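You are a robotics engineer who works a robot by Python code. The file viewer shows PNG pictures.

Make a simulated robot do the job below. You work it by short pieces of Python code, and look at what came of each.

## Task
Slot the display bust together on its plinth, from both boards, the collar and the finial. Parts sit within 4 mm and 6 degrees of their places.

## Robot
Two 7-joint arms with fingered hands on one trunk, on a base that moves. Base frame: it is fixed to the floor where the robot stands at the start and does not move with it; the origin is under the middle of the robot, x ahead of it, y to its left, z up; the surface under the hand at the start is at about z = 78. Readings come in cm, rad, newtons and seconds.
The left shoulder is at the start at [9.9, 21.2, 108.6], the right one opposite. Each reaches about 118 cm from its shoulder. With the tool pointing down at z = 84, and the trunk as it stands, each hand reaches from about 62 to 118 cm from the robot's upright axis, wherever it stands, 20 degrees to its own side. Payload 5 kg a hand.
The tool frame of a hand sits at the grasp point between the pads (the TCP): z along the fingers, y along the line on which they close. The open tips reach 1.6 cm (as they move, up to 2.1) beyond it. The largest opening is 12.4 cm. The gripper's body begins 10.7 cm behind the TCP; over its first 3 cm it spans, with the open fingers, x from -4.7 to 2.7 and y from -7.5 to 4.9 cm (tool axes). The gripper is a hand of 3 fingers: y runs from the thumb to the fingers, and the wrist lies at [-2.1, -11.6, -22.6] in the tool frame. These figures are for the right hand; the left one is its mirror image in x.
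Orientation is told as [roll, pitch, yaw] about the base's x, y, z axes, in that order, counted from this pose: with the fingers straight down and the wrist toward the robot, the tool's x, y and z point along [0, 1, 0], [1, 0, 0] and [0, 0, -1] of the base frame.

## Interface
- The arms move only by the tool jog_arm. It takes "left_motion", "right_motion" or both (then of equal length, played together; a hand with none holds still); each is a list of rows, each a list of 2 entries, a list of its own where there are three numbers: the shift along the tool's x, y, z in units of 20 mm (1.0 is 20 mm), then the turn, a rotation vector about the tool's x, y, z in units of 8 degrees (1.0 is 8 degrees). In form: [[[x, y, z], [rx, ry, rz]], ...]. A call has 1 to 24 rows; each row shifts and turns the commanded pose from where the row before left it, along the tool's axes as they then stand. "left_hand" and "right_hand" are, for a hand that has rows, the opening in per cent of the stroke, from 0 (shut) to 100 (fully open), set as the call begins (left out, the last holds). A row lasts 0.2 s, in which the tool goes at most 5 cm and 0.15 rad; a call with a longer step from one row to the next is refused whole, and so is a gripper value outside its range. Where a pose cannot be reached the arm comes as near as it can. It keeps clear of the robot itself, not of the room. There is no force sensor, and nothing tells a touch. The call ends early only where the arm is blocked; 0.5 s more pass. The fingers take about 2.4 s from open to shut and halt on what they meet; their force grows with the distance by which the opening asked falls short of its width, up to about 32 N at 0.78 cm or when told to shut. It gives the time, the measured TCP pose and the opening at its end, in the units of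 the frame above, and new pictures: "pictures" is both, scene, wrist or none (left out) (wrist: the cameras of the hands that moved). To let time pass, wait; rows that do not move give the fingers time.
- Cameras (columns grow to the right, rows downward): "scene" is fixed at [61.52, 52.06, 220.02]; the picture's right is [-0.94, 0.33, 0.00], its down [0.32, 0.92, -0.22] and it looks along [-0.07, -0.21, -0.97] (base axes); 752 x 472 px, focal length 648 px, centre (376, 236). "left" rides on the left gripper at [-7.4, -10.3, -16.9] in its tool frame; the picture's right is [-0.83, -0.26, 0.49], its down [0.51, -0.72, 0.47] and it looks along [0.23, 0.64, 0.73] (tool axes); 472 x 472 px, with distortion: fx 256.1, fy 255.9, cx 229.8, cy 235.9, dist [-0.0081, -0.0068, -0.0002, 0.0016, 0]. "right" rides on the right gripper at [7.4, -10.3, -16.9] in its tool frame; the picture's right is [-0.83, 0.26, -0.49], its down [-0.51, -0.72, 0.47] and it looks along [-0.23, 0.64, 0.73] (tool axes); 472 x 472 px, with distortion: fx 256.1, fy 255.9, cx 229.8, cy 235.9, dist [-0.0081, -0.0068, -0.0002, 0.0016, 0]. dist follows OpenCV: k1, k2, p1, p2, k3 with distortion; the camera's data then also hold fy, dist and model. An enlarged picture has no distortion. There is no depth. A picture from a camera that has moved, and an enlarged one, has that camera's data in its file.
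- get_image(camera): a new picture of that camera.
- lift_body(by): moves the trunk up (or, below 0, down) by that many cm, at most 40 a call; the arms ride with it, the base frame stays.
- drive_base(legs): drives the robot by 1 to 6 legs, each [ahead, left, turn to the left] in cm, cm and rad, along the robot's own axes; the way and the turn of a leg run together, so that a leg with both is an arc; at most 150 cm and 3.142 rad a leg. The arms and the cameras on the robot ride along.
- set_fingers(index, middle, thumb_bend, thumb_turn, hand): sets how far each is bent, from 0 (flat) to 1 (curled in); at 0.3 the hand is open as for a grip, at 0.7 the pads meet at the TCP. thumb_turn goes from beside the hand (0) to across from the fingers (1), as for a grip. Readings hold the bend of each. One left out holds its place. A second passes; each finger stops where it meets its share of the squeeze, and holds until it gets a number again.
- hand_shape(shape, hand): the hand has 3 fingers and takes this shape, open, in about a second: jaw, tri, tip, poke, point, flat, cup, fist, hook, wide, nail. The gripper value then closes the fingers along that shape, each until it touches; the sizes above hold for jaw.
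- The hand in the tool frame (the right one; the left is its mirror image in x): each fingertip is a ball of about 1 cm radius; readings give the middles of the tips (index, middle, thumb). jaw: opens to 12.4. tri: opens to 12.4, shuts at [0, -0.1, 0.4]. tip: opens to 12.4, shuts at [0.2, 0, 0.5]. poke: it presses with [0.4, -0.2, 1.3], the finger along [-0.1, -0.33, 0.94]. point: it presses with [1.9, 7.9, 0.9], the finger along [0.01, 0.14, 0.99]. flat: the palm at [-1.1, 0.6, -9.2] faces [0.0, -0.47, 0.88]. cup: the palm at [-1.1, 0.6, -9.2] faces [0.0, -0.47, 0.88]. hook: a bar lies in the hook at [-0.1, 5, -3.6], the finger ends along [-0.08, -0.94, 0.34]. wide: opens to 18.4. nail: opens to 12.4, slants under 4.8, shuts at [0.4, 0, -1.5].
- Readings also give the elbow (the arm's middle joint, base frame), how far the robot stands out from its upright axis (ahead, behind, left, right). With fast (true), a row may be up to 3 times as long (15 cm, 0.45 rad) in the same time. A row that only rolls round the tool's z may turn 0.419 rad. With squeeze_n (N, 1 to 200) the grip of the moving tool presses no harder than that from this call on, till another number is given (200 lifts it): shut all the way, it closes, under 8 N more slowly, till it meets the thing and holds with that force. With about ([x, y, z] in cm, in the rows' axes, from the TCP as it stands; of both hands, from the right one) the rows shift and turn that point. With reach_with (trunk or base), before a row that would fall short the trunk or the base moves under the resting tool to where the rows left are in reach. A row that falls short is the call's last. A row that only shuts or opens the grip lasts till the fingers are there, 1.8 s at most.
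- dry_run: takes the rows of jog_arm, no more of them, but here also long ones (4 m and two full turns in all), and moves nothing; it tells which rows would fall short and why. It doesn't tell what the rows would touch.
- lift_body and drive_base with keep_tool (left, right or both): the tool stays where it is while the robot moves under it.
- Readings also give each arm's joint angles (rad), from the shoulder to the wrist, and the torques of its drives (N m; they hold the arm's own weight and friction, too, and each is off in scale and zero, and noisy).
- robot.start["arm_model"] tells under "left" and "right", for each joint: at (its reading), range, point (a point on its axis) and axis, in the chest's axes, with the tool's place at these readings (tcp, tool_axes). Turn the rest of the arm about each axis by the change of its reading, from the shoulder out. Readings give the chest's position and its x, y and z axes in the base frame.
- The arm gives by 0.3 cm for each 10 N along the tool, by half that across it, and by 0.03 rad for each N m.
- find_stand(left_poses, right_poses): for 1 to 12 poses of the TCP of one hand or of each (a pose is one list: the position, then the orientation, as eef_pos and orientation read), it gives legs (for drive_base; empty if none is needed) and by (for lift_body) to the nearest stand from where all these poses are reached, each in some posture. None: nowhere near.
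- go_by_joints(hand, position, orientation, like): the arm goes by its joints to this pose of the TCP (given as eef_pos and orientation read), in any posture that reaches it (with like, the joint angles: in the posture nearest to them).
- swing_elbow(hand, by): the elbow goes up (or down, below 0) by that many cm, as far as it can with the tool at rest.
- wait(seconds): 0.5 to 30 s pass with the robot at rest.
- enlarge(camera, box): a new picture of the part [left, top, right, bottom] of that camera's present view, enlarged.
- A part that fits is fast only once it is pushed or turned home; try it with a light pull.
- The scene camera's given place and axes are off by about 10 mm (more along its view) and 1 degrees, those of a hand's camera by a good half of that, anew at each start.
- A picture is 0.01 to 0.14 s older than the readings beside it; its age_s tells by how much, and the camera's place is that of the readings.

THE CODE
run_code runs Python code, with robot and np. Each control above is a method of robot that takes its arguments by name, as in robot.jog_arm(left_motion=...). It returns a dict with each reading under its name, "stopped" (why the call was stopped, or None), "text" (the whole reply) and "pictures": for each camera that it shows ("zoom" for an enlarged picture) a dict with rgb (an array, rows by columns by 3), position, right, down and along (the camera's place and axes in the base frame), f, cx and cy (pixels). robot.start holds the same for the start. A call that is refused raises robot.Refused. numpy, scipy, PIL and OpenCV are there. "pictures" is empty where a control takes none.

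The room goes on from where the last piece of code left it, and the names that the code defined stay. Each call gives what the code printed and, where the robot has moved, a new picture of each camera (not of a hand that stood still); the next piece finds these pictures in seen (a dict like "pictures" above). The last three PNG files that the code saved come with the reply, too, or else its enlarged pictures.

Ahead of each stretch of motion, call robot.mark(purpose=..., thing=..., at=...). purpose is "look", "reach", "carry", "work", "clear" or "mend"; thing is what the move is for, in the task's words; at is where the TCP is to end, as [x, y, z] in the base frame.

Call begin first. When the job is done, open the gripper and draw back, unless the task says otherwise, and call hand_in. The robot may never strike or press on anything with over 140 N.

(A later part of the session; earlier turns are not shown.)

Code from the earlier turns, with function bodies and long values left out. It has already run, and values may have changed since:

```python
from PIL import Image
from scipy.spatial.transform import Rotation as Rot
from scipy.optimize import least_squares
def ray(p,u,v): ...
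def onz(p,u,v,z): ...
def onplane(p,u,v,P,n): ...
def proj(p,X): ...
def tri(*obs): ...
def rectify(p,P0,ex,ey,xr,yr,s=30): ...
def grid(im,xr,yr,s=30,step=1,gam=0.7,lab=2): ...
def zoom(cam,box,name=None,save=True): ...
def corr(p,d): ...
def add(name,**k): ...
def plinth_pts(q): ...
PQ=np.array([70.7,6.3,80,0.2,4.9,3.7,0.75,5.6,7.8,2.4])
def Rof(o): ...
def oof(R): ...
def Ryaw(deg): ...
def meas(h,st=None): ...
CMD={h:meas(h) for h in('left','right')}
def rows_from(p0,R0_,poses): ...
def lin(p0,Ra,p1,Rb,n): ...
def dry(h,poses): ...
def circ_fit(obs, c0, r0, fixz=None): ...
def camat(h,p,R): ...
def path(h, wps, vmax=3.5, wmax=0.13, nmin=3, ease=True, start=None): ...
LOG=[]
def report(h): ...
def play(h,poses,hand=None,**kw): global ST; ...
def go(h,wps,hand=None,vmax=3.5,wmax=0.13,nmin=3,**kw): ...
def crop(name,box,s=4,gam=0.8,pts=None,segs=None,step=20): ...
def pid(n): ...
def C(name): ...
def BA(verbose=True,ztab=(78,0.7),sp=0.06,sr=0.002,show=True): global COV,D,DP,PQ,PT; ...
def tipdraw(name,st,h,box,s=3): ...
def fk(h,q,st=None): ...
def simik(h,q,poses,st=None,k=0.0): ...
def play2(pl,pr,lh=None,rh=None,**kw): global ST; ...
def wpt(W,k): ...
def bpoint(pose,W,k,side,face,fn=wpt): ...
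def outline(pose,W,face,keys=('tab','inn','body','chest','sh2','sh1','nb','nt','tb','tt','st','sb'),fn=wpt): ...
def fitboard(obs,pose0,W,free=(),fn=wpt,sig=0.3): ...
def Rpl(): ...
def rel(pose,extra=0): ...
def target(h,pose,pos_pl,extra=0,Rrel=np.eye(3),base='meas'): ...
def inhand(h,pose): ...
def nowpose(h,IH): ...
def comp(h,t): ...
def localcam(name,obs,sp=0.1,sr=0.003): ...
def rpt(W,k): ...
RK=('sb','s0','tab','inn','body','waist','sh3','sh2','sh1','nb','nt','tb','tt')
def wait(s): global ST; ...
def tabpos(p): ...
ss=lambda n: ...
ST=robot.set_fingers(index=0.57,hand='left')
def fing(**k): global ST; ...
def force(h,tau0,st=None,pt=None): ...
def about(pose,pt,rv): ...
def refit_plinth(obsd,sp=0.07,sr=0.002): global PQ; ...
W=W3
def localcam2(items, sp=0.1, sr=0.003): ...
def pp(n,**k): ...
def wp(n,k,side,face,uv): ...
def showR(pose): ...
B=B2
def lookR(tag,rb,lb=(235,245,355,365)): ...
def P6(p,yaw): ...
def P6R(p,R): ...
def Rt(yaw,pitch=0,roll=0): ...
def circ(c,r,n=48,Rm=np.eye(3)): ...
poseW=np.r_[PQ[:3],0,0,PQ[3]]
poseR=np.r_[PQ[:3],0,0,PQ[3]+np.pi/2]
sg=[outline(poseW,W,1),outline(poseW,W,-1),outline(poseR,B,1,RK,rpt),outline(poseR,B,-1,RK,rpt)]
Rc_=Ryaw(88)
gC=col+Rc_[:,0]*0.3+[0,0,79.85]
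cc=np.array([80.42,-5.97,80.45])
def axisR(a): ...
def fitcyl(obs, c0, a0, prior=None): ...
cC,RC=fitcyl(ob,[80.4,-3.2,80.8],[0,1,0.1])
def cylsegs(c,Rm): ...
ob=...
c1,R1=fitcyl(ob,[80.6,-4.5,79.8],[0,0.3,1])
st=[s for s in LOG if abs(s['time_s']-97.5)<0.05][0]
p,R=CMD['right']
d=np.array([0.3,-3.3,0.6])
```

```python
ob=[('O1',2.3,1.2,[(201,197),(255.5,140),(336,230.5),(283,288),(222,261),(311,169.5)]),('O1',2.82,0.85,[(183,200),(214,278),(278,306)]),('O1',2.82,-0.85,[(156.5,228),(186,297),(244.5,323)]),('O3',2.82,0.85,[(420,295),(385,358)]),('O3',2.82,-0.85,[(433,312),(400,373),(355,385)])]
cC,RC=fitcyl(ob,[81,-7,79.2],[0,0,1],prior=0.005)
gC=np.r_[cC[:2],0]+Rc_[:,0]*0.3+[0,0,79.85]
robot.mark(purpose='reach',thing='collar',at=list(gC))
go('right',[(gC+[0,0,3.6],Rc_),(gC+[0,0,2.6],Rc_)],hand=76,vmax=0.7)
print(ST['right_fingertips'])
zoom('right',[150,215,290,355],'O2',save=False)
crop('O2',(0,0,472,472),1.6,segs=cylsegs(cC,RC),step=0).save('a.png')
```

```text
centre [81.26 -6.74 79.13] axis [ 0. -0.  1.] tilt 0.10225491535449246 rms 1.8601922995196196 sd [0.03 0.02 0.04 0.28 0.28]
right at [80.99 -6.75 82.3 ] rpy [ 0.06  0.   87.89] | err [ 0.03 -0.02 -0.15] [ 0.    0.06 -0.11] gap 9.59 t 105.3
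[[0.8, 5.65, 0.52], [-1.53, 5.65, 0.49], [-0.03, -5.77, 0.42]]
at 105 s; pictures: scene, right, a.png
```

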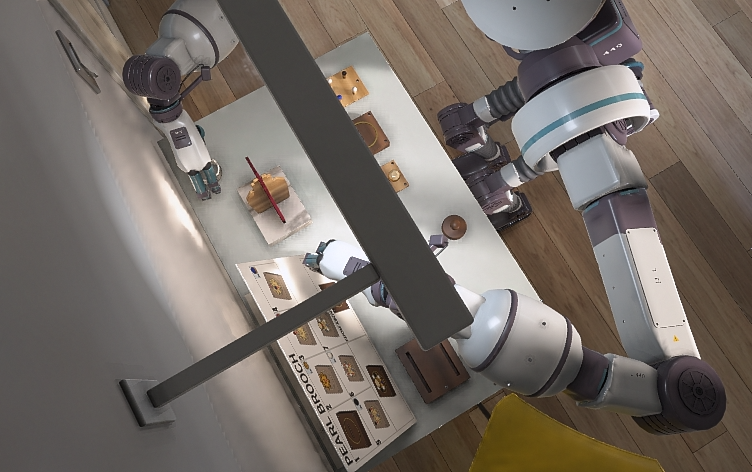

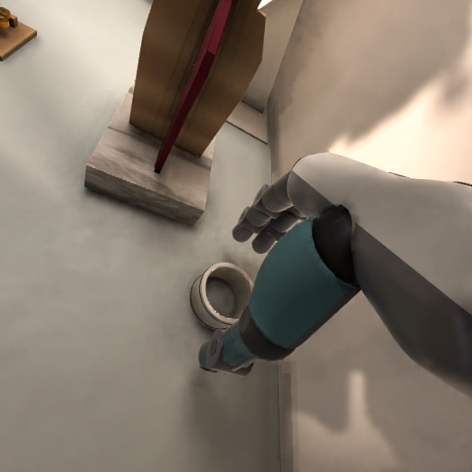

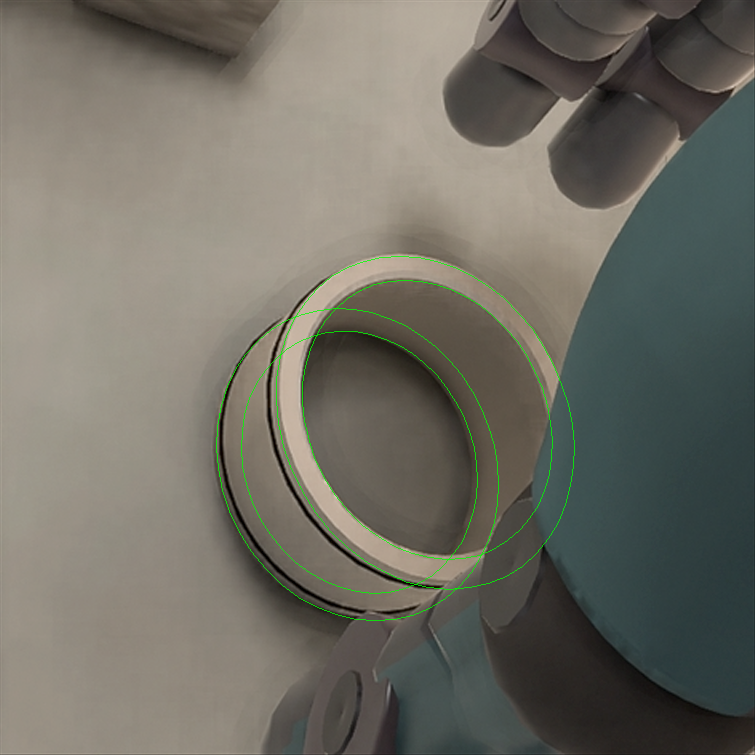

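```python
p,R=CMD['right']
robot.mark(purpose='reach',thing='collar',at=list(p-[0,0,2.25]))
play('right',[(p-[0,0,z],R) for z in (0.3,0.8,1.3,1.8,2.1,2.25)])
print(ST['right_fingertips'],ST['right_joint torques'])
zoom('right',[160,220,300,360],'O2',save=False)
crop('O2',(0,0,472,472),1.6,segs=cylsegs(cC,RC),step=0).save('a.png')
```

```text
right at [81.13 -6.67 80.22] rpy [ 0.06  0.   87.89] | err [0.17 0.06 0.02] [ 0.    0.06 -0.11] gap 9.59 t 106.7
[[0.8, 5.65, 0.52], [-1.53, 5.65, 0.49], [-0.03, -5.77, 0.42]] [42.37, 3.91, 14.61, 4.22, 0.64, 0.71, -0.12]
at 107 s; pictures: scene, right, a.png
```

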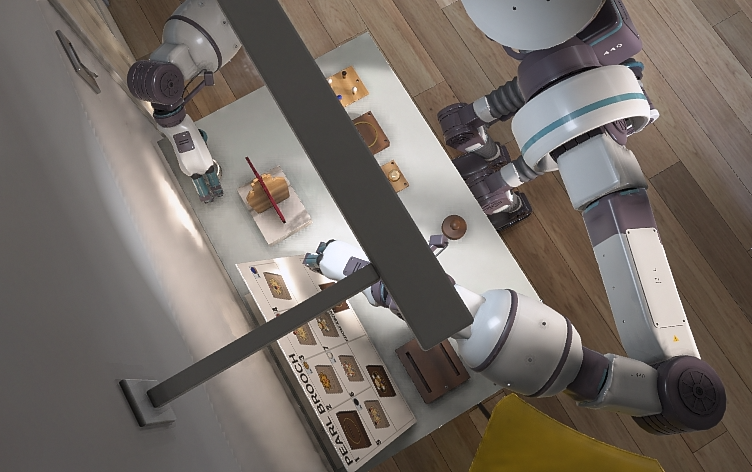

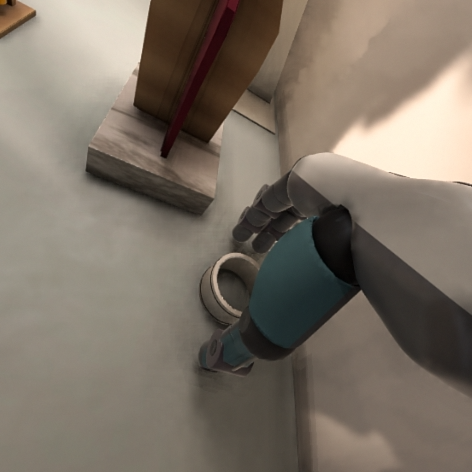

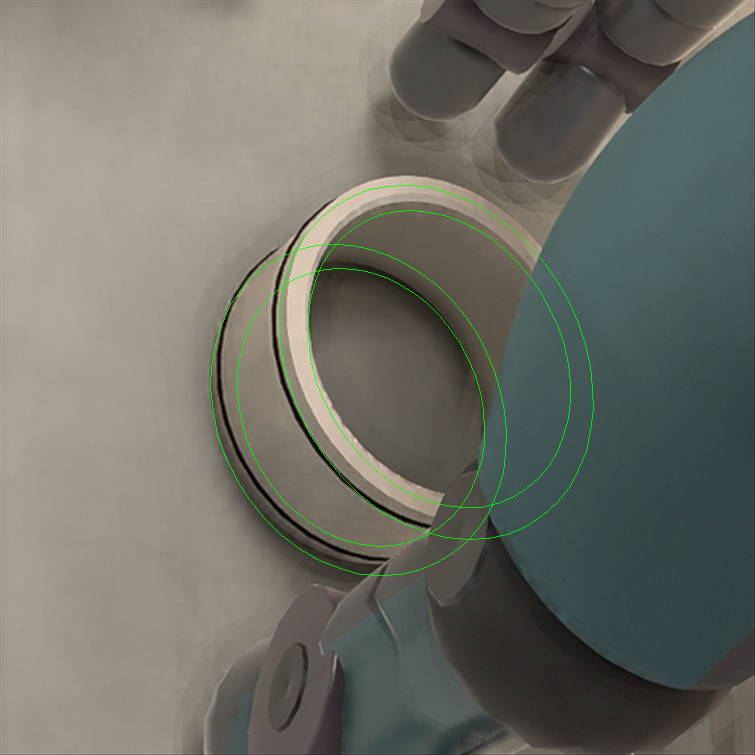

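```python
import inspect
zoom('right',[60,60,420,420],'r_a',save=False)
zoom('scene',[130,90,330,216],'s_a',save=False)
print(ST['right_fingertips'])
crop('r_a',[0,0,472,472],2,segs=cylsegs(cC,np.eye(3)),step=0).save('a.png')
crop('s_a',[0,0,752,472],1.3,segs=cylsegs(cC,np.eye(3)),step=0).save('b.png')
```

```text
[[0.8, 5.65, 0.52], [-1.53, 5.65, 0.49], [-0.03, -5.77, 0.42]]
at 107 s; pictures: a.png, b.png
```

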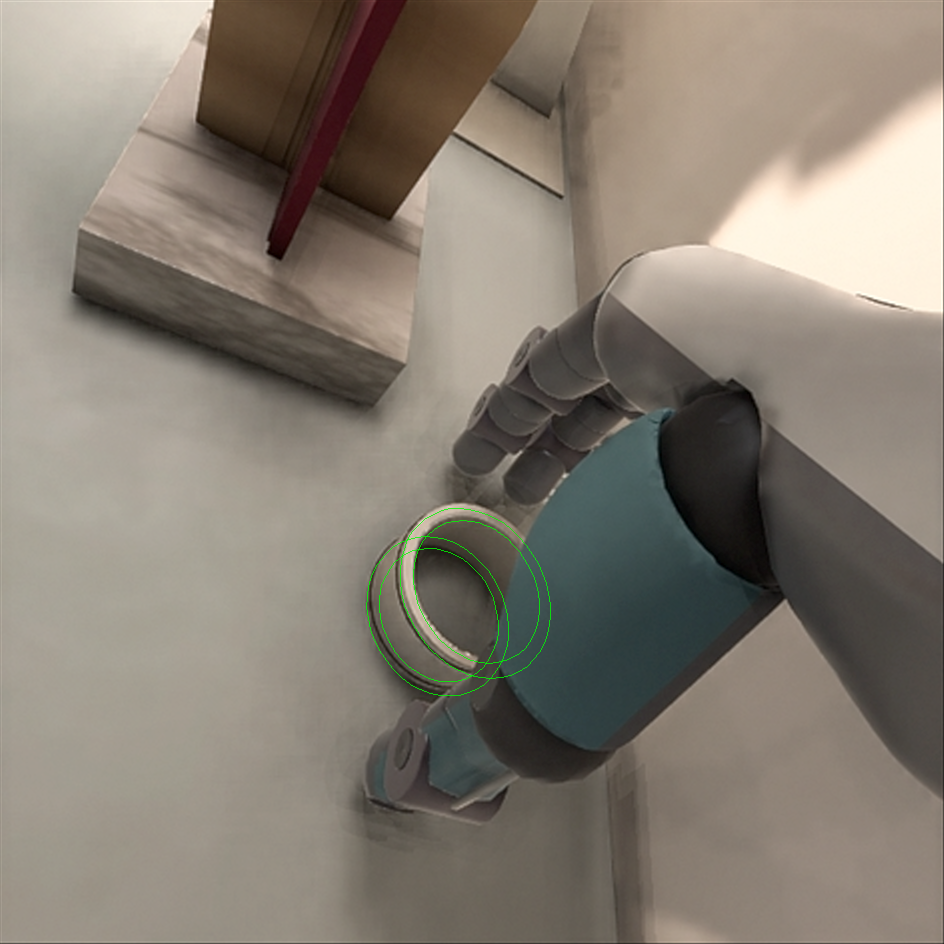

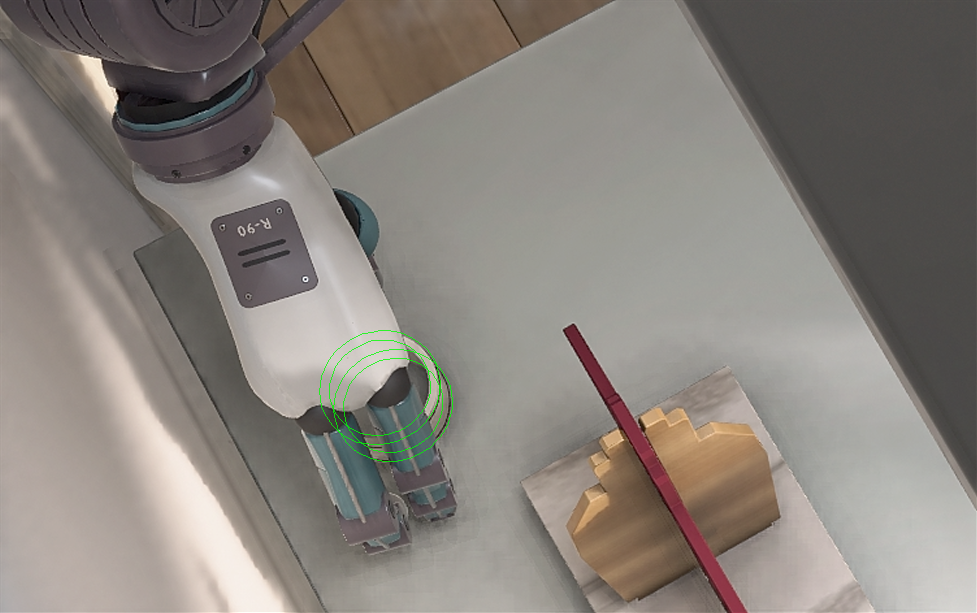

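```python
robot.mark(purpose='reach',thing='collar',at=[81.0,-6.7,80.2])
play('right',[CMD['right']],hand=0,squeeze_n=10)
print(ST['right_fingertips'],ST['right_bend'])
zoom('right',[130,190,330,390],'r_a',save=False)
crop('r_a',[0,0,472,472],2,segs=cylsegs(cC,np.eye(3)),step=0).save('a.png')
```

```text
right at [81.12 -6.66 80.25] rpy [ 0.06  0.   87.89] | err [0.16 0.07 0.05] [ 0.    0.06 -0.11] gap 4.8 t 109.2
[[0.8, 3.09, 0.61], [-1.43, 3.01, 0.56], [-0.07, -4.08, 0.41]] [0.57, 0.56, 0.51, 1.0]
at 109 s; pictures: scene, right, a.png
```

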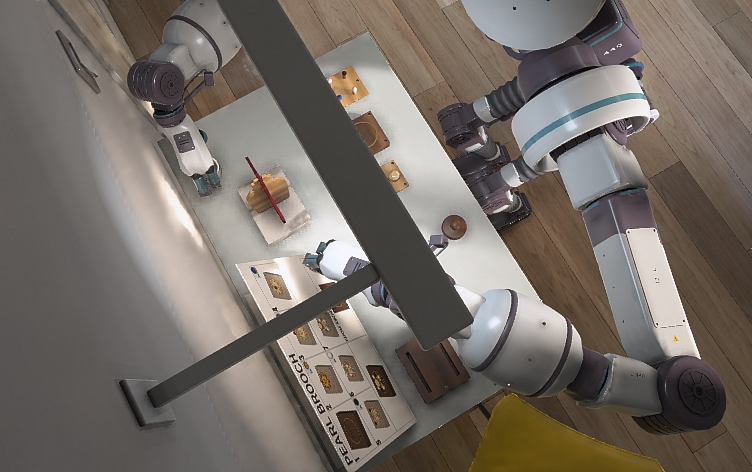

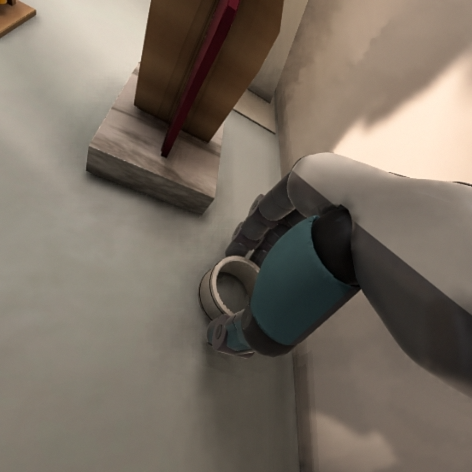

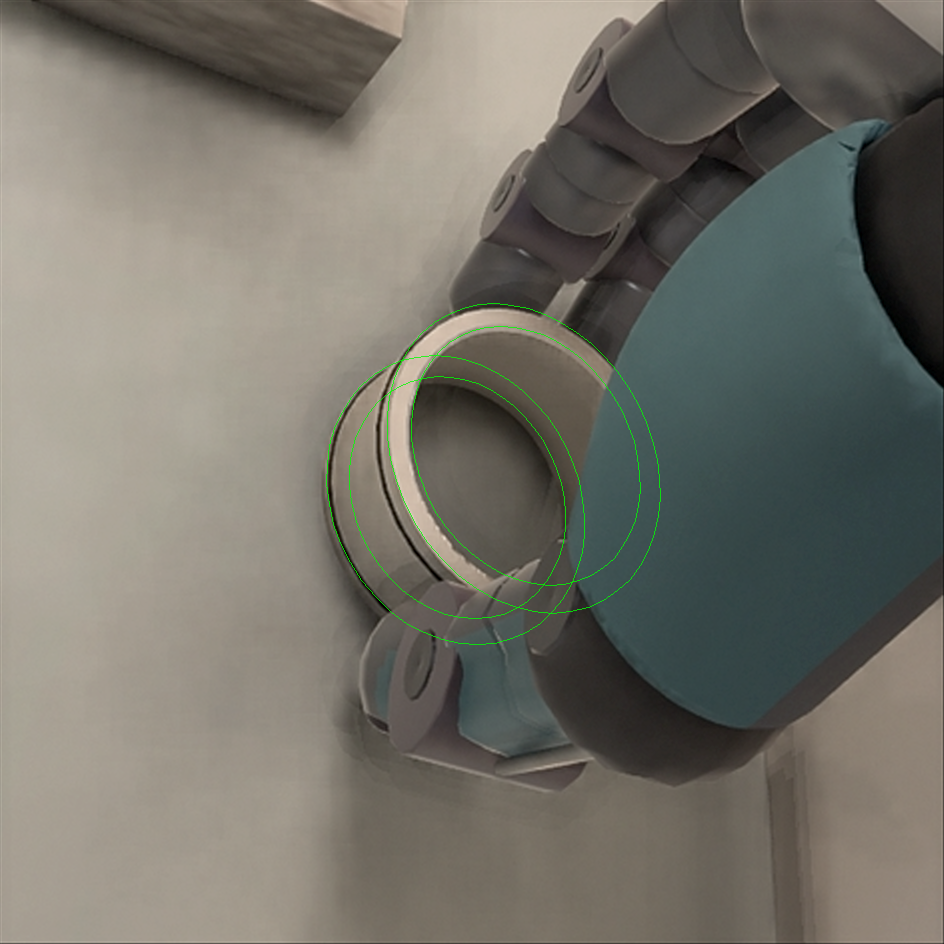

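```python
pg,Rg=meas('right')
IHc=(Rg.T@(cC+[0,-0.1,0]-pg),Rg.T@np.eye(3));print(IHc)
top=PQ[:3]+[0,0,18.35]
robot.mark(purpose='carry',thing='collar',at=[69.4,6.6,103.5])
p0=CMD['right'][0].copy()
play('right',[(p0+[0,0,z],Rc_) for z in (0.4,1.2,2.4,4,6,8,9.5,10.3)],squeeze_n=10)
print(ST['right_fingertips'],ST['right_bend'])
zoom('right',[130,190,330,390],'r_a',save=False)
p,R=meas('right')
crop('r_a',[0,0,472,472],2,segs=cylsegs(p+R@IHc[0],R@IHc[1]),step=0).save('a.png')
```

```text
(array([-0.14, -0.17,  1.12]), array([[-1.  ,  0.04,  0.  ],
       [ 0.04,  1.  ,  0.  ],
       [-0.  ,  0.  , -1.  ]]))
right at [81.03 -6.8  90.51] rpy [ 0.06  0.   87.89] | err [ 0.07 -0.07  0.01] [ 0.    0.06 -0.11] gap 4.65 t 111.2
[[0.79, 3.01, 0.51], [-1.66, 2.96, 0.49], [0.05, -3.95, 0.36]] [0.57, 0.57, 0.55, 1.0]
at 111 s; pictures: scene, right, a.png
```

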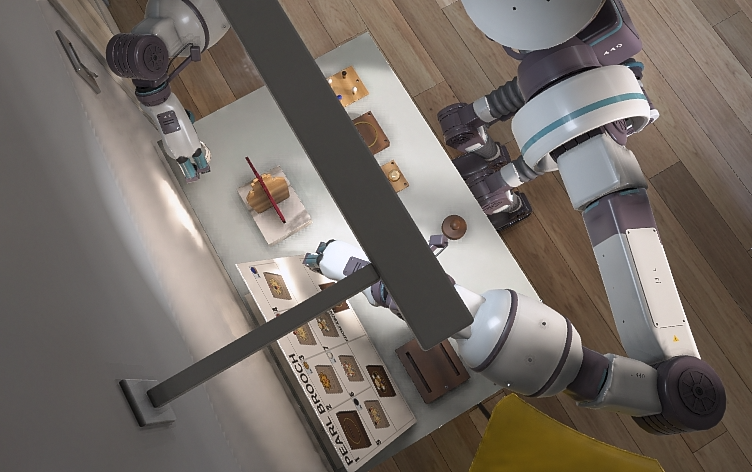

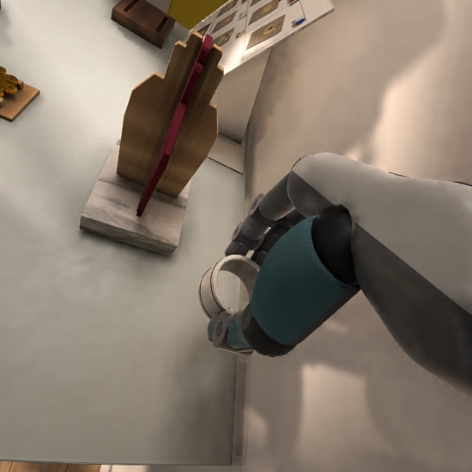

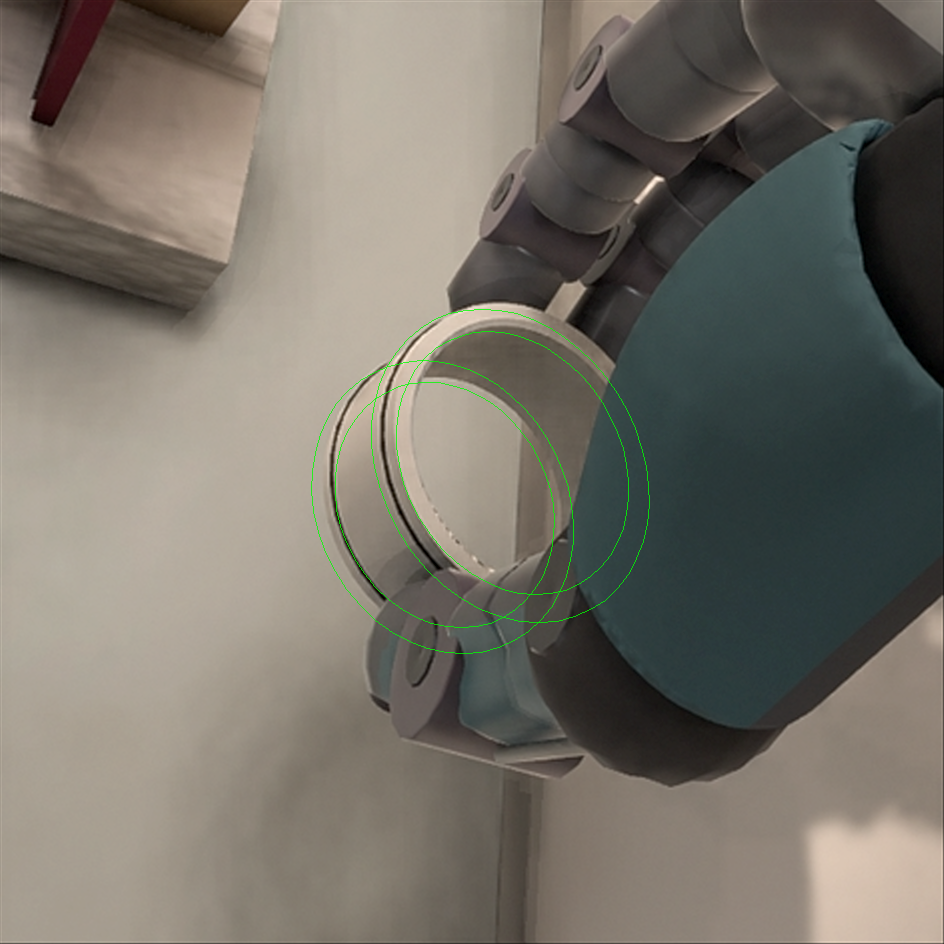

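```python
h2=lambda L:[np.array(q)/2 for q in L]
p,R=meas('right')
c,Rm=fitcyl([('r_a',2.8,-0.85,h2([(388,364),(355,392),(338,425),(331,470),(337,515),(355,560),(383,600)])),
 ('r_a',2.8,0.85,h2([(437,322),(405,350),(388,390),(383,435),(390,485),(408,528),(440,568)])),
 ('r_a',2.35,1.25,h2([(412,420),(420,375),(450,335),(500,319),(560,335),(430,510),(455,550)])),
 ('r_a',2.27,-1.2,h2([(425,377),(470,383),(520,415),(555,470),(562,520)]))],p+R@IHc[0],[0,0,1],prior=0.1)
print(R.T@(c-p),R.T@Rm[:,2])
crop('r_a',[120,120,360,360],4,segs=cylsegs(c,Rm),step=0).save('a.png')
tgt=top+[0,0,1.6+1.25]-Rc_@np.array([-0.3,-0.1,1.12]);print(tgt)
poses=path('right',[((80,-6,103.5),Rc_),((73,3,105),Rc_),(tgt,Rc_)],vmax=3.2)
print(np.array([q for q,_ in poses]))
print(dry('right',poses))
```

```text
centre [81.1  -7.16 90.13] axis [0.04 0.02 1.  ] tilt 2.3152654346212986 rms 1.8199830227197316 sd [0.05 0.1  0.16 0.61 0.67]
[-0.08 -0.36  0.38] [-0.03  0.02 -1.  ]
[ 69.18   6.3  103.2 ]
[[ 80.83  -6.63  92.21]
 [ 80.62  -6.48  95.  ]
 [ 80.4   -6.3   98.11]
 [ 80.16  -6.12 101.2 ]
 [ 79.39  -5.21 103.43]
 [ 77.6   -2.91 104.01]
 [ 75.69  -0.46 104.42]
 [ 73.78   1.97 104.78]
 [ 71.71   4.11 104.37]
 [ 70.06   5.54 103.61]
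 [ 69.18   6.3  103.2 ]]
every row is in reach
right fingertips at the last pose, as now bent (base frame): [[68.6, 9.3, 102.7], [71.0, 9.3, 102.7], [69.1, 2.4, 102.9]]
at 111 s; pictures: scene, a.png
```

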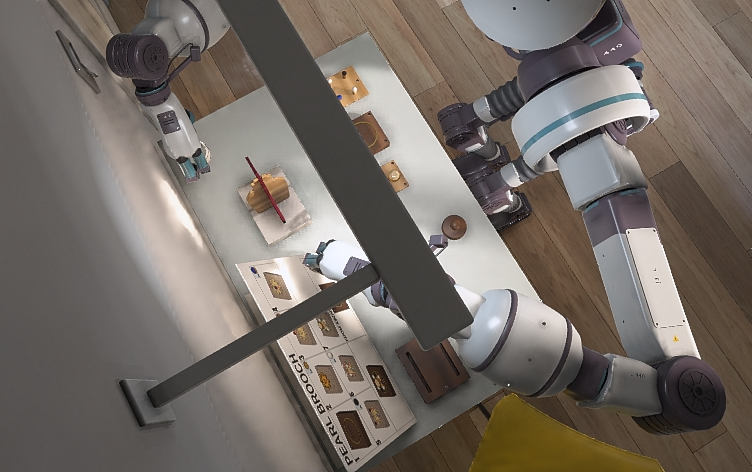

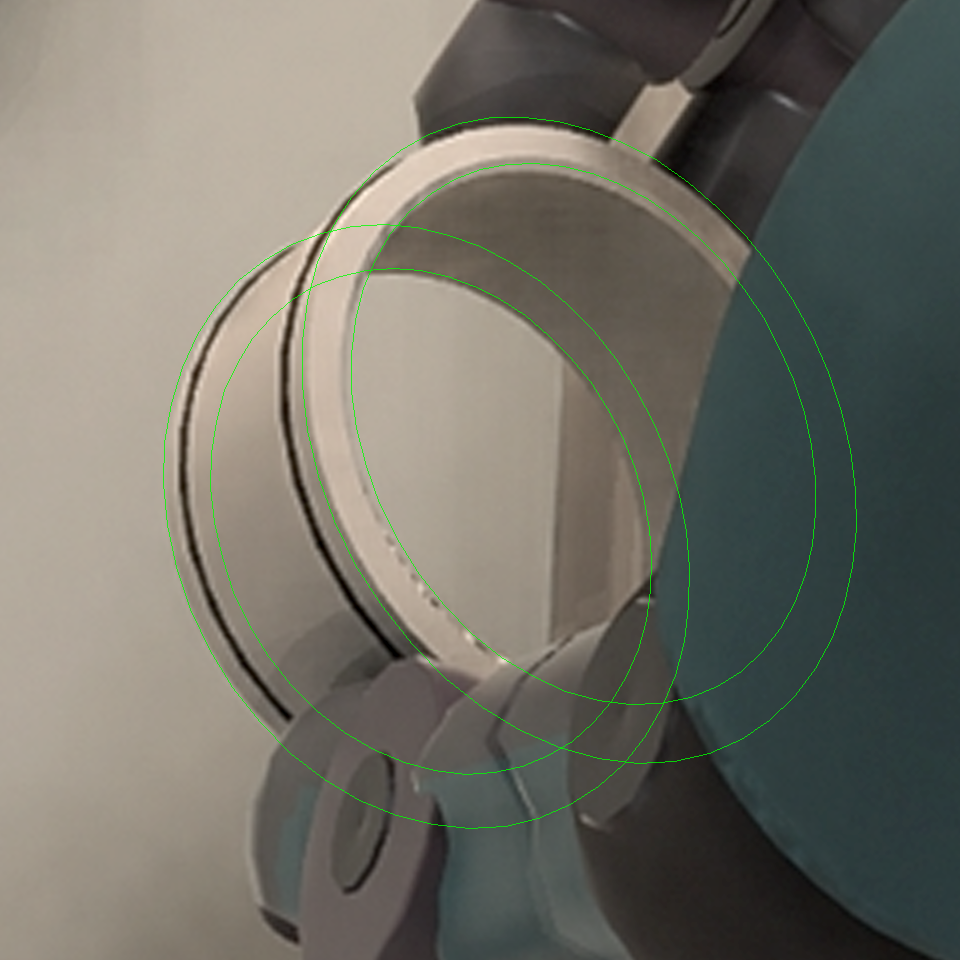

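```python
robot.mark(purpose='carry',thing='collar',at=[float(v) for v in tgt])
play('right',poses,squeeze_n=10)
print(ST['right_fingertips'],ST['right_bend'])
zoom('right',[130,190,330,390],'r_h',save=False)
zoom('left',[225,75,335,185],'l_h',save=False)
zoom('scene',[205,130,330,209],'s_h',save=False)
p,R=meas('right');cc=p+R@np.array([-0.3,-0.1,1.12])
crop('r_h',[0,0,472,472],2,segs=cylsegs(cc,np.eye(3))+sg,step=0).save('a.png')
crop('l_h',[0,0,472,472],2,segs=cylsegs(cc,np.eye(3))+sg,step=0).save('b.png')
crop('s_h',[0,0,752,472],1.3,segs=cylsegs(cc,np.eye(3))+sg,step=0).save('c.png')
```

```text
right at [ 69.15   6.36 103.14] rpy [ 0.06  0.   87.89] | err [-0.03  0.06 -0.06] [ 0.    0.06 -0.11] gap 4.65 t 113.9
[[0.79, 3.01, 0.51], [-1.66, 2.96, 0.49], [0.05, -3.95, 0.36]] [0.57, 0.57, 0.55, 1.0]
at 114 s; pictures: scene, right, a.png, b.png, c.png
```

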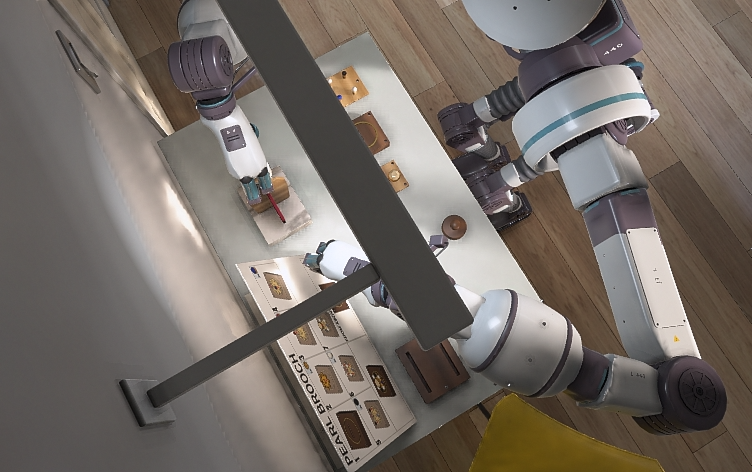

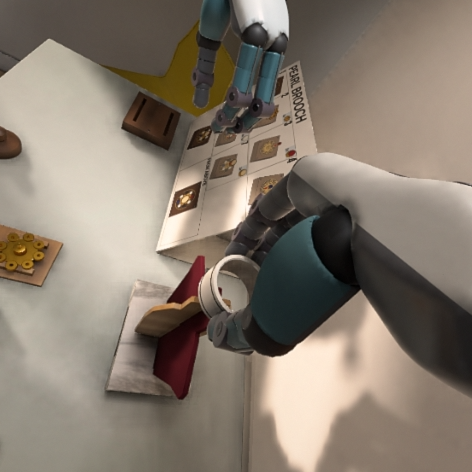

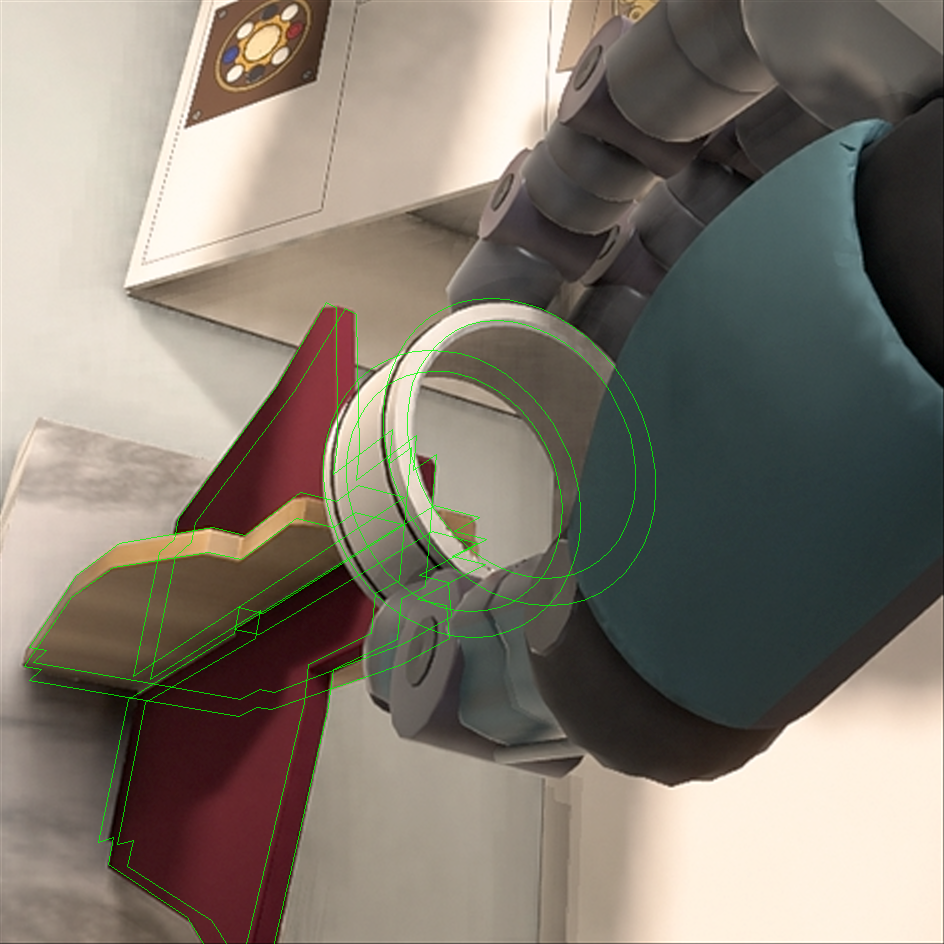

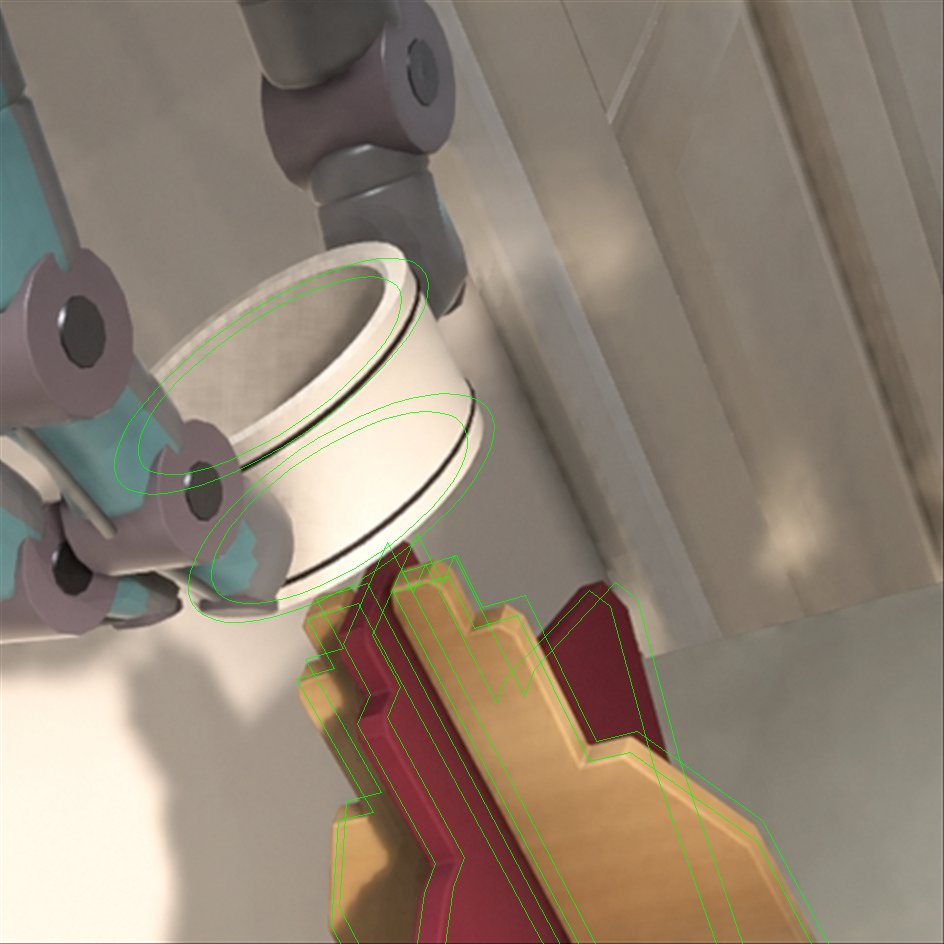

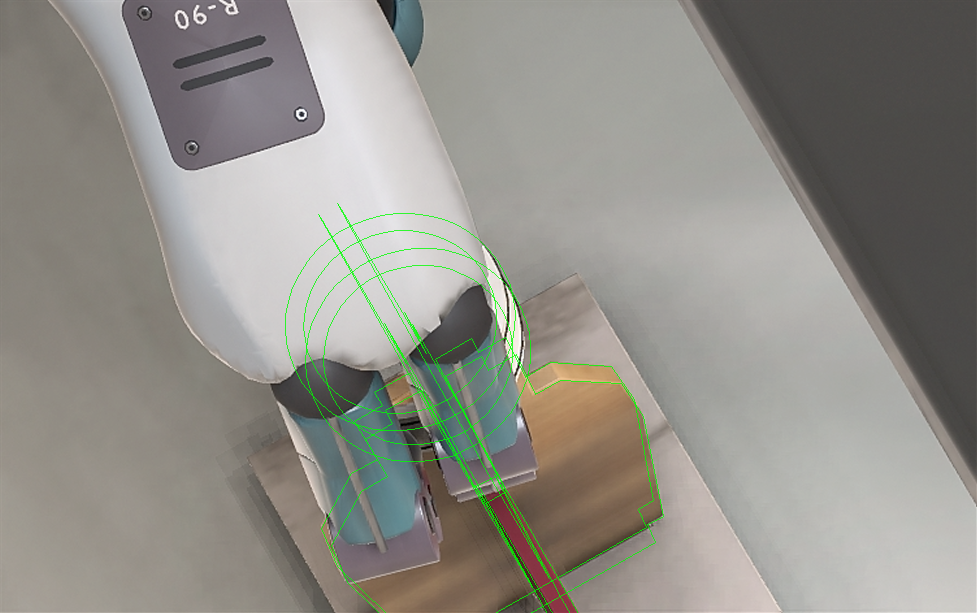

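```python
print(W);print(B);print(poseW,poseR);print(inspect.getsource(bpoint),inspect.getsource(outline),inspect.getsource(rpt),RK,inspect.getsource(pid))
zoom('left',[250,125,330,205],'l_n',save=False)
crop('l_n',[0,0,472,472],2,step=20).save('a.png')
zoom('left',[235,90,295,150],'l_c',save=False)
crop('l_c',[0,0,472,472],2,step=20).save('b.png')
```

```text
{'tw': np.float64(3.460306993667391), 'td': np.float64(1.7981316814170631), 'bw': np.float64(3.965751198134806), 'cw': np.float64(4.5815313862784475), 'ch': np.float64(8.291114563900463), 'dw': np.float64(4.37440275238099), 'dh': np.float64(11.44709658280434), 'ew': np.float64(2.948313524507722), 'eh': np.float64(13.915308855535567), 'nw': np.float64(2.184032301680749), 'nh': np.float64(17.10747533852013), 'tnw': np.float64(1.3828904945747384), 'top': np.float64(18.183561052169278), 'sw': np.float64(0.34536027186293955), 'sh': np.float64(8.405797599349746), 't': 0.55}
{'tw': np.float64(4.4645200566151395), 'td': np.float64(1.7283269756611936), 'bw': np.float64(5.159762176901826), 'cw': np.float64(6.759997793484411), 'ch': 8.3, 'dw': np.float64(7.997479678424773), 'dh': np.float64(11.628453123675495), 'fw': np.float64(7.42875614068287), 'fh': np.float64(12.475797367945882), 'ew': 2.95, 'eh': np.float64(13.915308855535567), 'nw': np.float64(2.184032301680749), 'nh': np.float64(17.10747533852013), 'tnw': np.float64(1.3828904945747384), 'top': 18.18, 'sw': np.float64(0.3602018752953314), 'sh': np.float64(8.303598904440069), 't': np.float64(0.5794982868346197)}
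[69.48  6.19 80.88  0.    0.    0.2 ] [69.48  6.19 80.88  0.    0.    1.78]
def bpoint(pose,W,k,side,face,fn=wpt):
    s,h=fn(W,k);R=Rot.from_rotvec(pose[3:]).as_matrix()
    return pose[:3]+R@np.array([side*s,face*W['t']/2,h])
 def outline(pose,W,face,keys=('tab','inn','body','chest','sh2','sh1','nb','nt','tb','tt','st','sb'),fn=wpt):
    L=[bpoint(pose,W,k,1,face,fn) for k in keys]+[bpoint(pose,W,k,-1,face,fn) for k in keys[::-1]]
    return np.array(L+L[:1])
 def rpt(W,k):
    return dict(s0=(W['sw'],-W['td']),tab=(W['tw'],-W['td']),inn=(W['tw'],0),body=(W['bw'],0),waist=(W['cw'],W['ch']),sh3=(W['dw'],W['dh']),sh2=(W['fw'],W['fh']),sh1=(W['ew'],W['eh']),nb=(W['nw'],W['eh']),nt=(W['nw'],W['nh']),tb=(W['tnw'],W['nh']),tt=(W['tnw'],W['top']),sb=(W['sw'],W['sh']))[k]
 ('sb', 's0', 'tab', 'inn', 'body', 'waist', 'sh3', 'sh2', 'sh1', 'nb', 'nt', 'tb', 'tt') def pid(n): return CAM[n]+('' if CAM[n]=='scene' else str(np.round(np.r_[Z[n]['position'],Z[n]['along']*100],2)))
at 114 s; pictures: a.png, b.png
```

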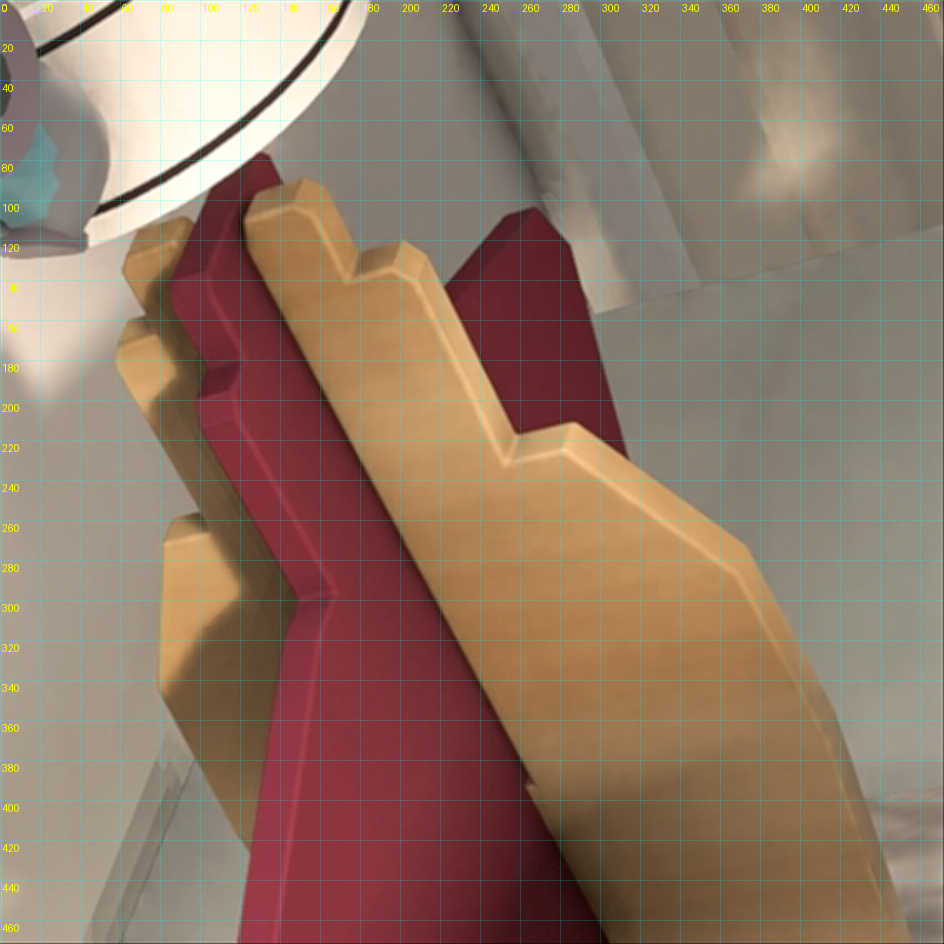

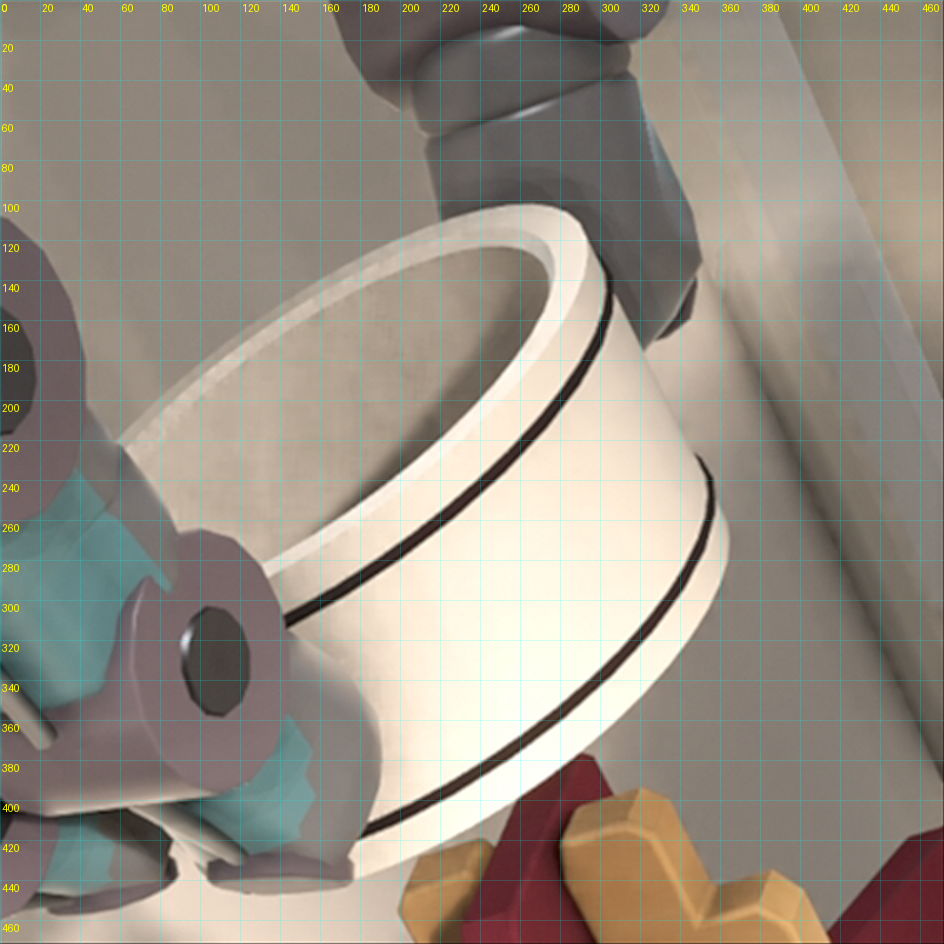

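```python
def rp(n,k,side,face,uv): return [(n,bpoint(poseR,B,k,side,face,rpt),uv)]
it=wp('l_n','nb',-1,1,(252,232))+wp('l_n','nb',-1,-1,(258,217))+wp('l_n','sh1',-1,1,(283,225))+wp('l_n','sh1',-1,-1,(287,211))+wp('l_n','sh2',-1,1,(369,288))+wp('l_n','sh2',-1,-1,(374,274))+wp('l_n','tb',-1,1,(174,141))+wp('l_n','tb',-1,-1,(179,127))+wp('l_n','sh1',1,1,(82,272))+wp('l_n','sh2',1,1,(80,346))+rp('l_n','nb',1,1,(168,296))+rp('l_n','nb',1,-1,(150,299))+rp('l_n','tb',1,1,(122,180))+rp('l_n','tb',1,-1,(103,183))
localcam2(it)
for n,X,uv in it: print(np.round(proj(C(n),X)[0]-uv,1),end=' ')
crop('l_n',[0,0,472,472],2,segs=sg,step=0).save('a.png')
zoom('right',[135,245,255,365],'r_n',save=False)
crop('r_n',[0,0,472,472],2,step=20).save('b.png')
crop('r_n',[0,0,472,472],2,segs=sg,step=0).save('c.png')
```

```text
l_n [ 0.1   0.01 -0.08] [ 0.1  -0.    0.01] res 2.8363870620019895
[ 1.7 -0. ] [0.6 0.7] [-1.2  0.4] [-0.4 -0. ] [ 0.3 -1.1] [-0.6 -1.6] [ 0.6 -1.1] [ 1.3 -1.3] [-0.6  0.3] [-2.8 -0.9] [0.1 1.5] [-1.8  2.7] [ 1.4 -0.2] [0.1 2.4]
at 114 s; pictures: a.png, b.png, c.png
```

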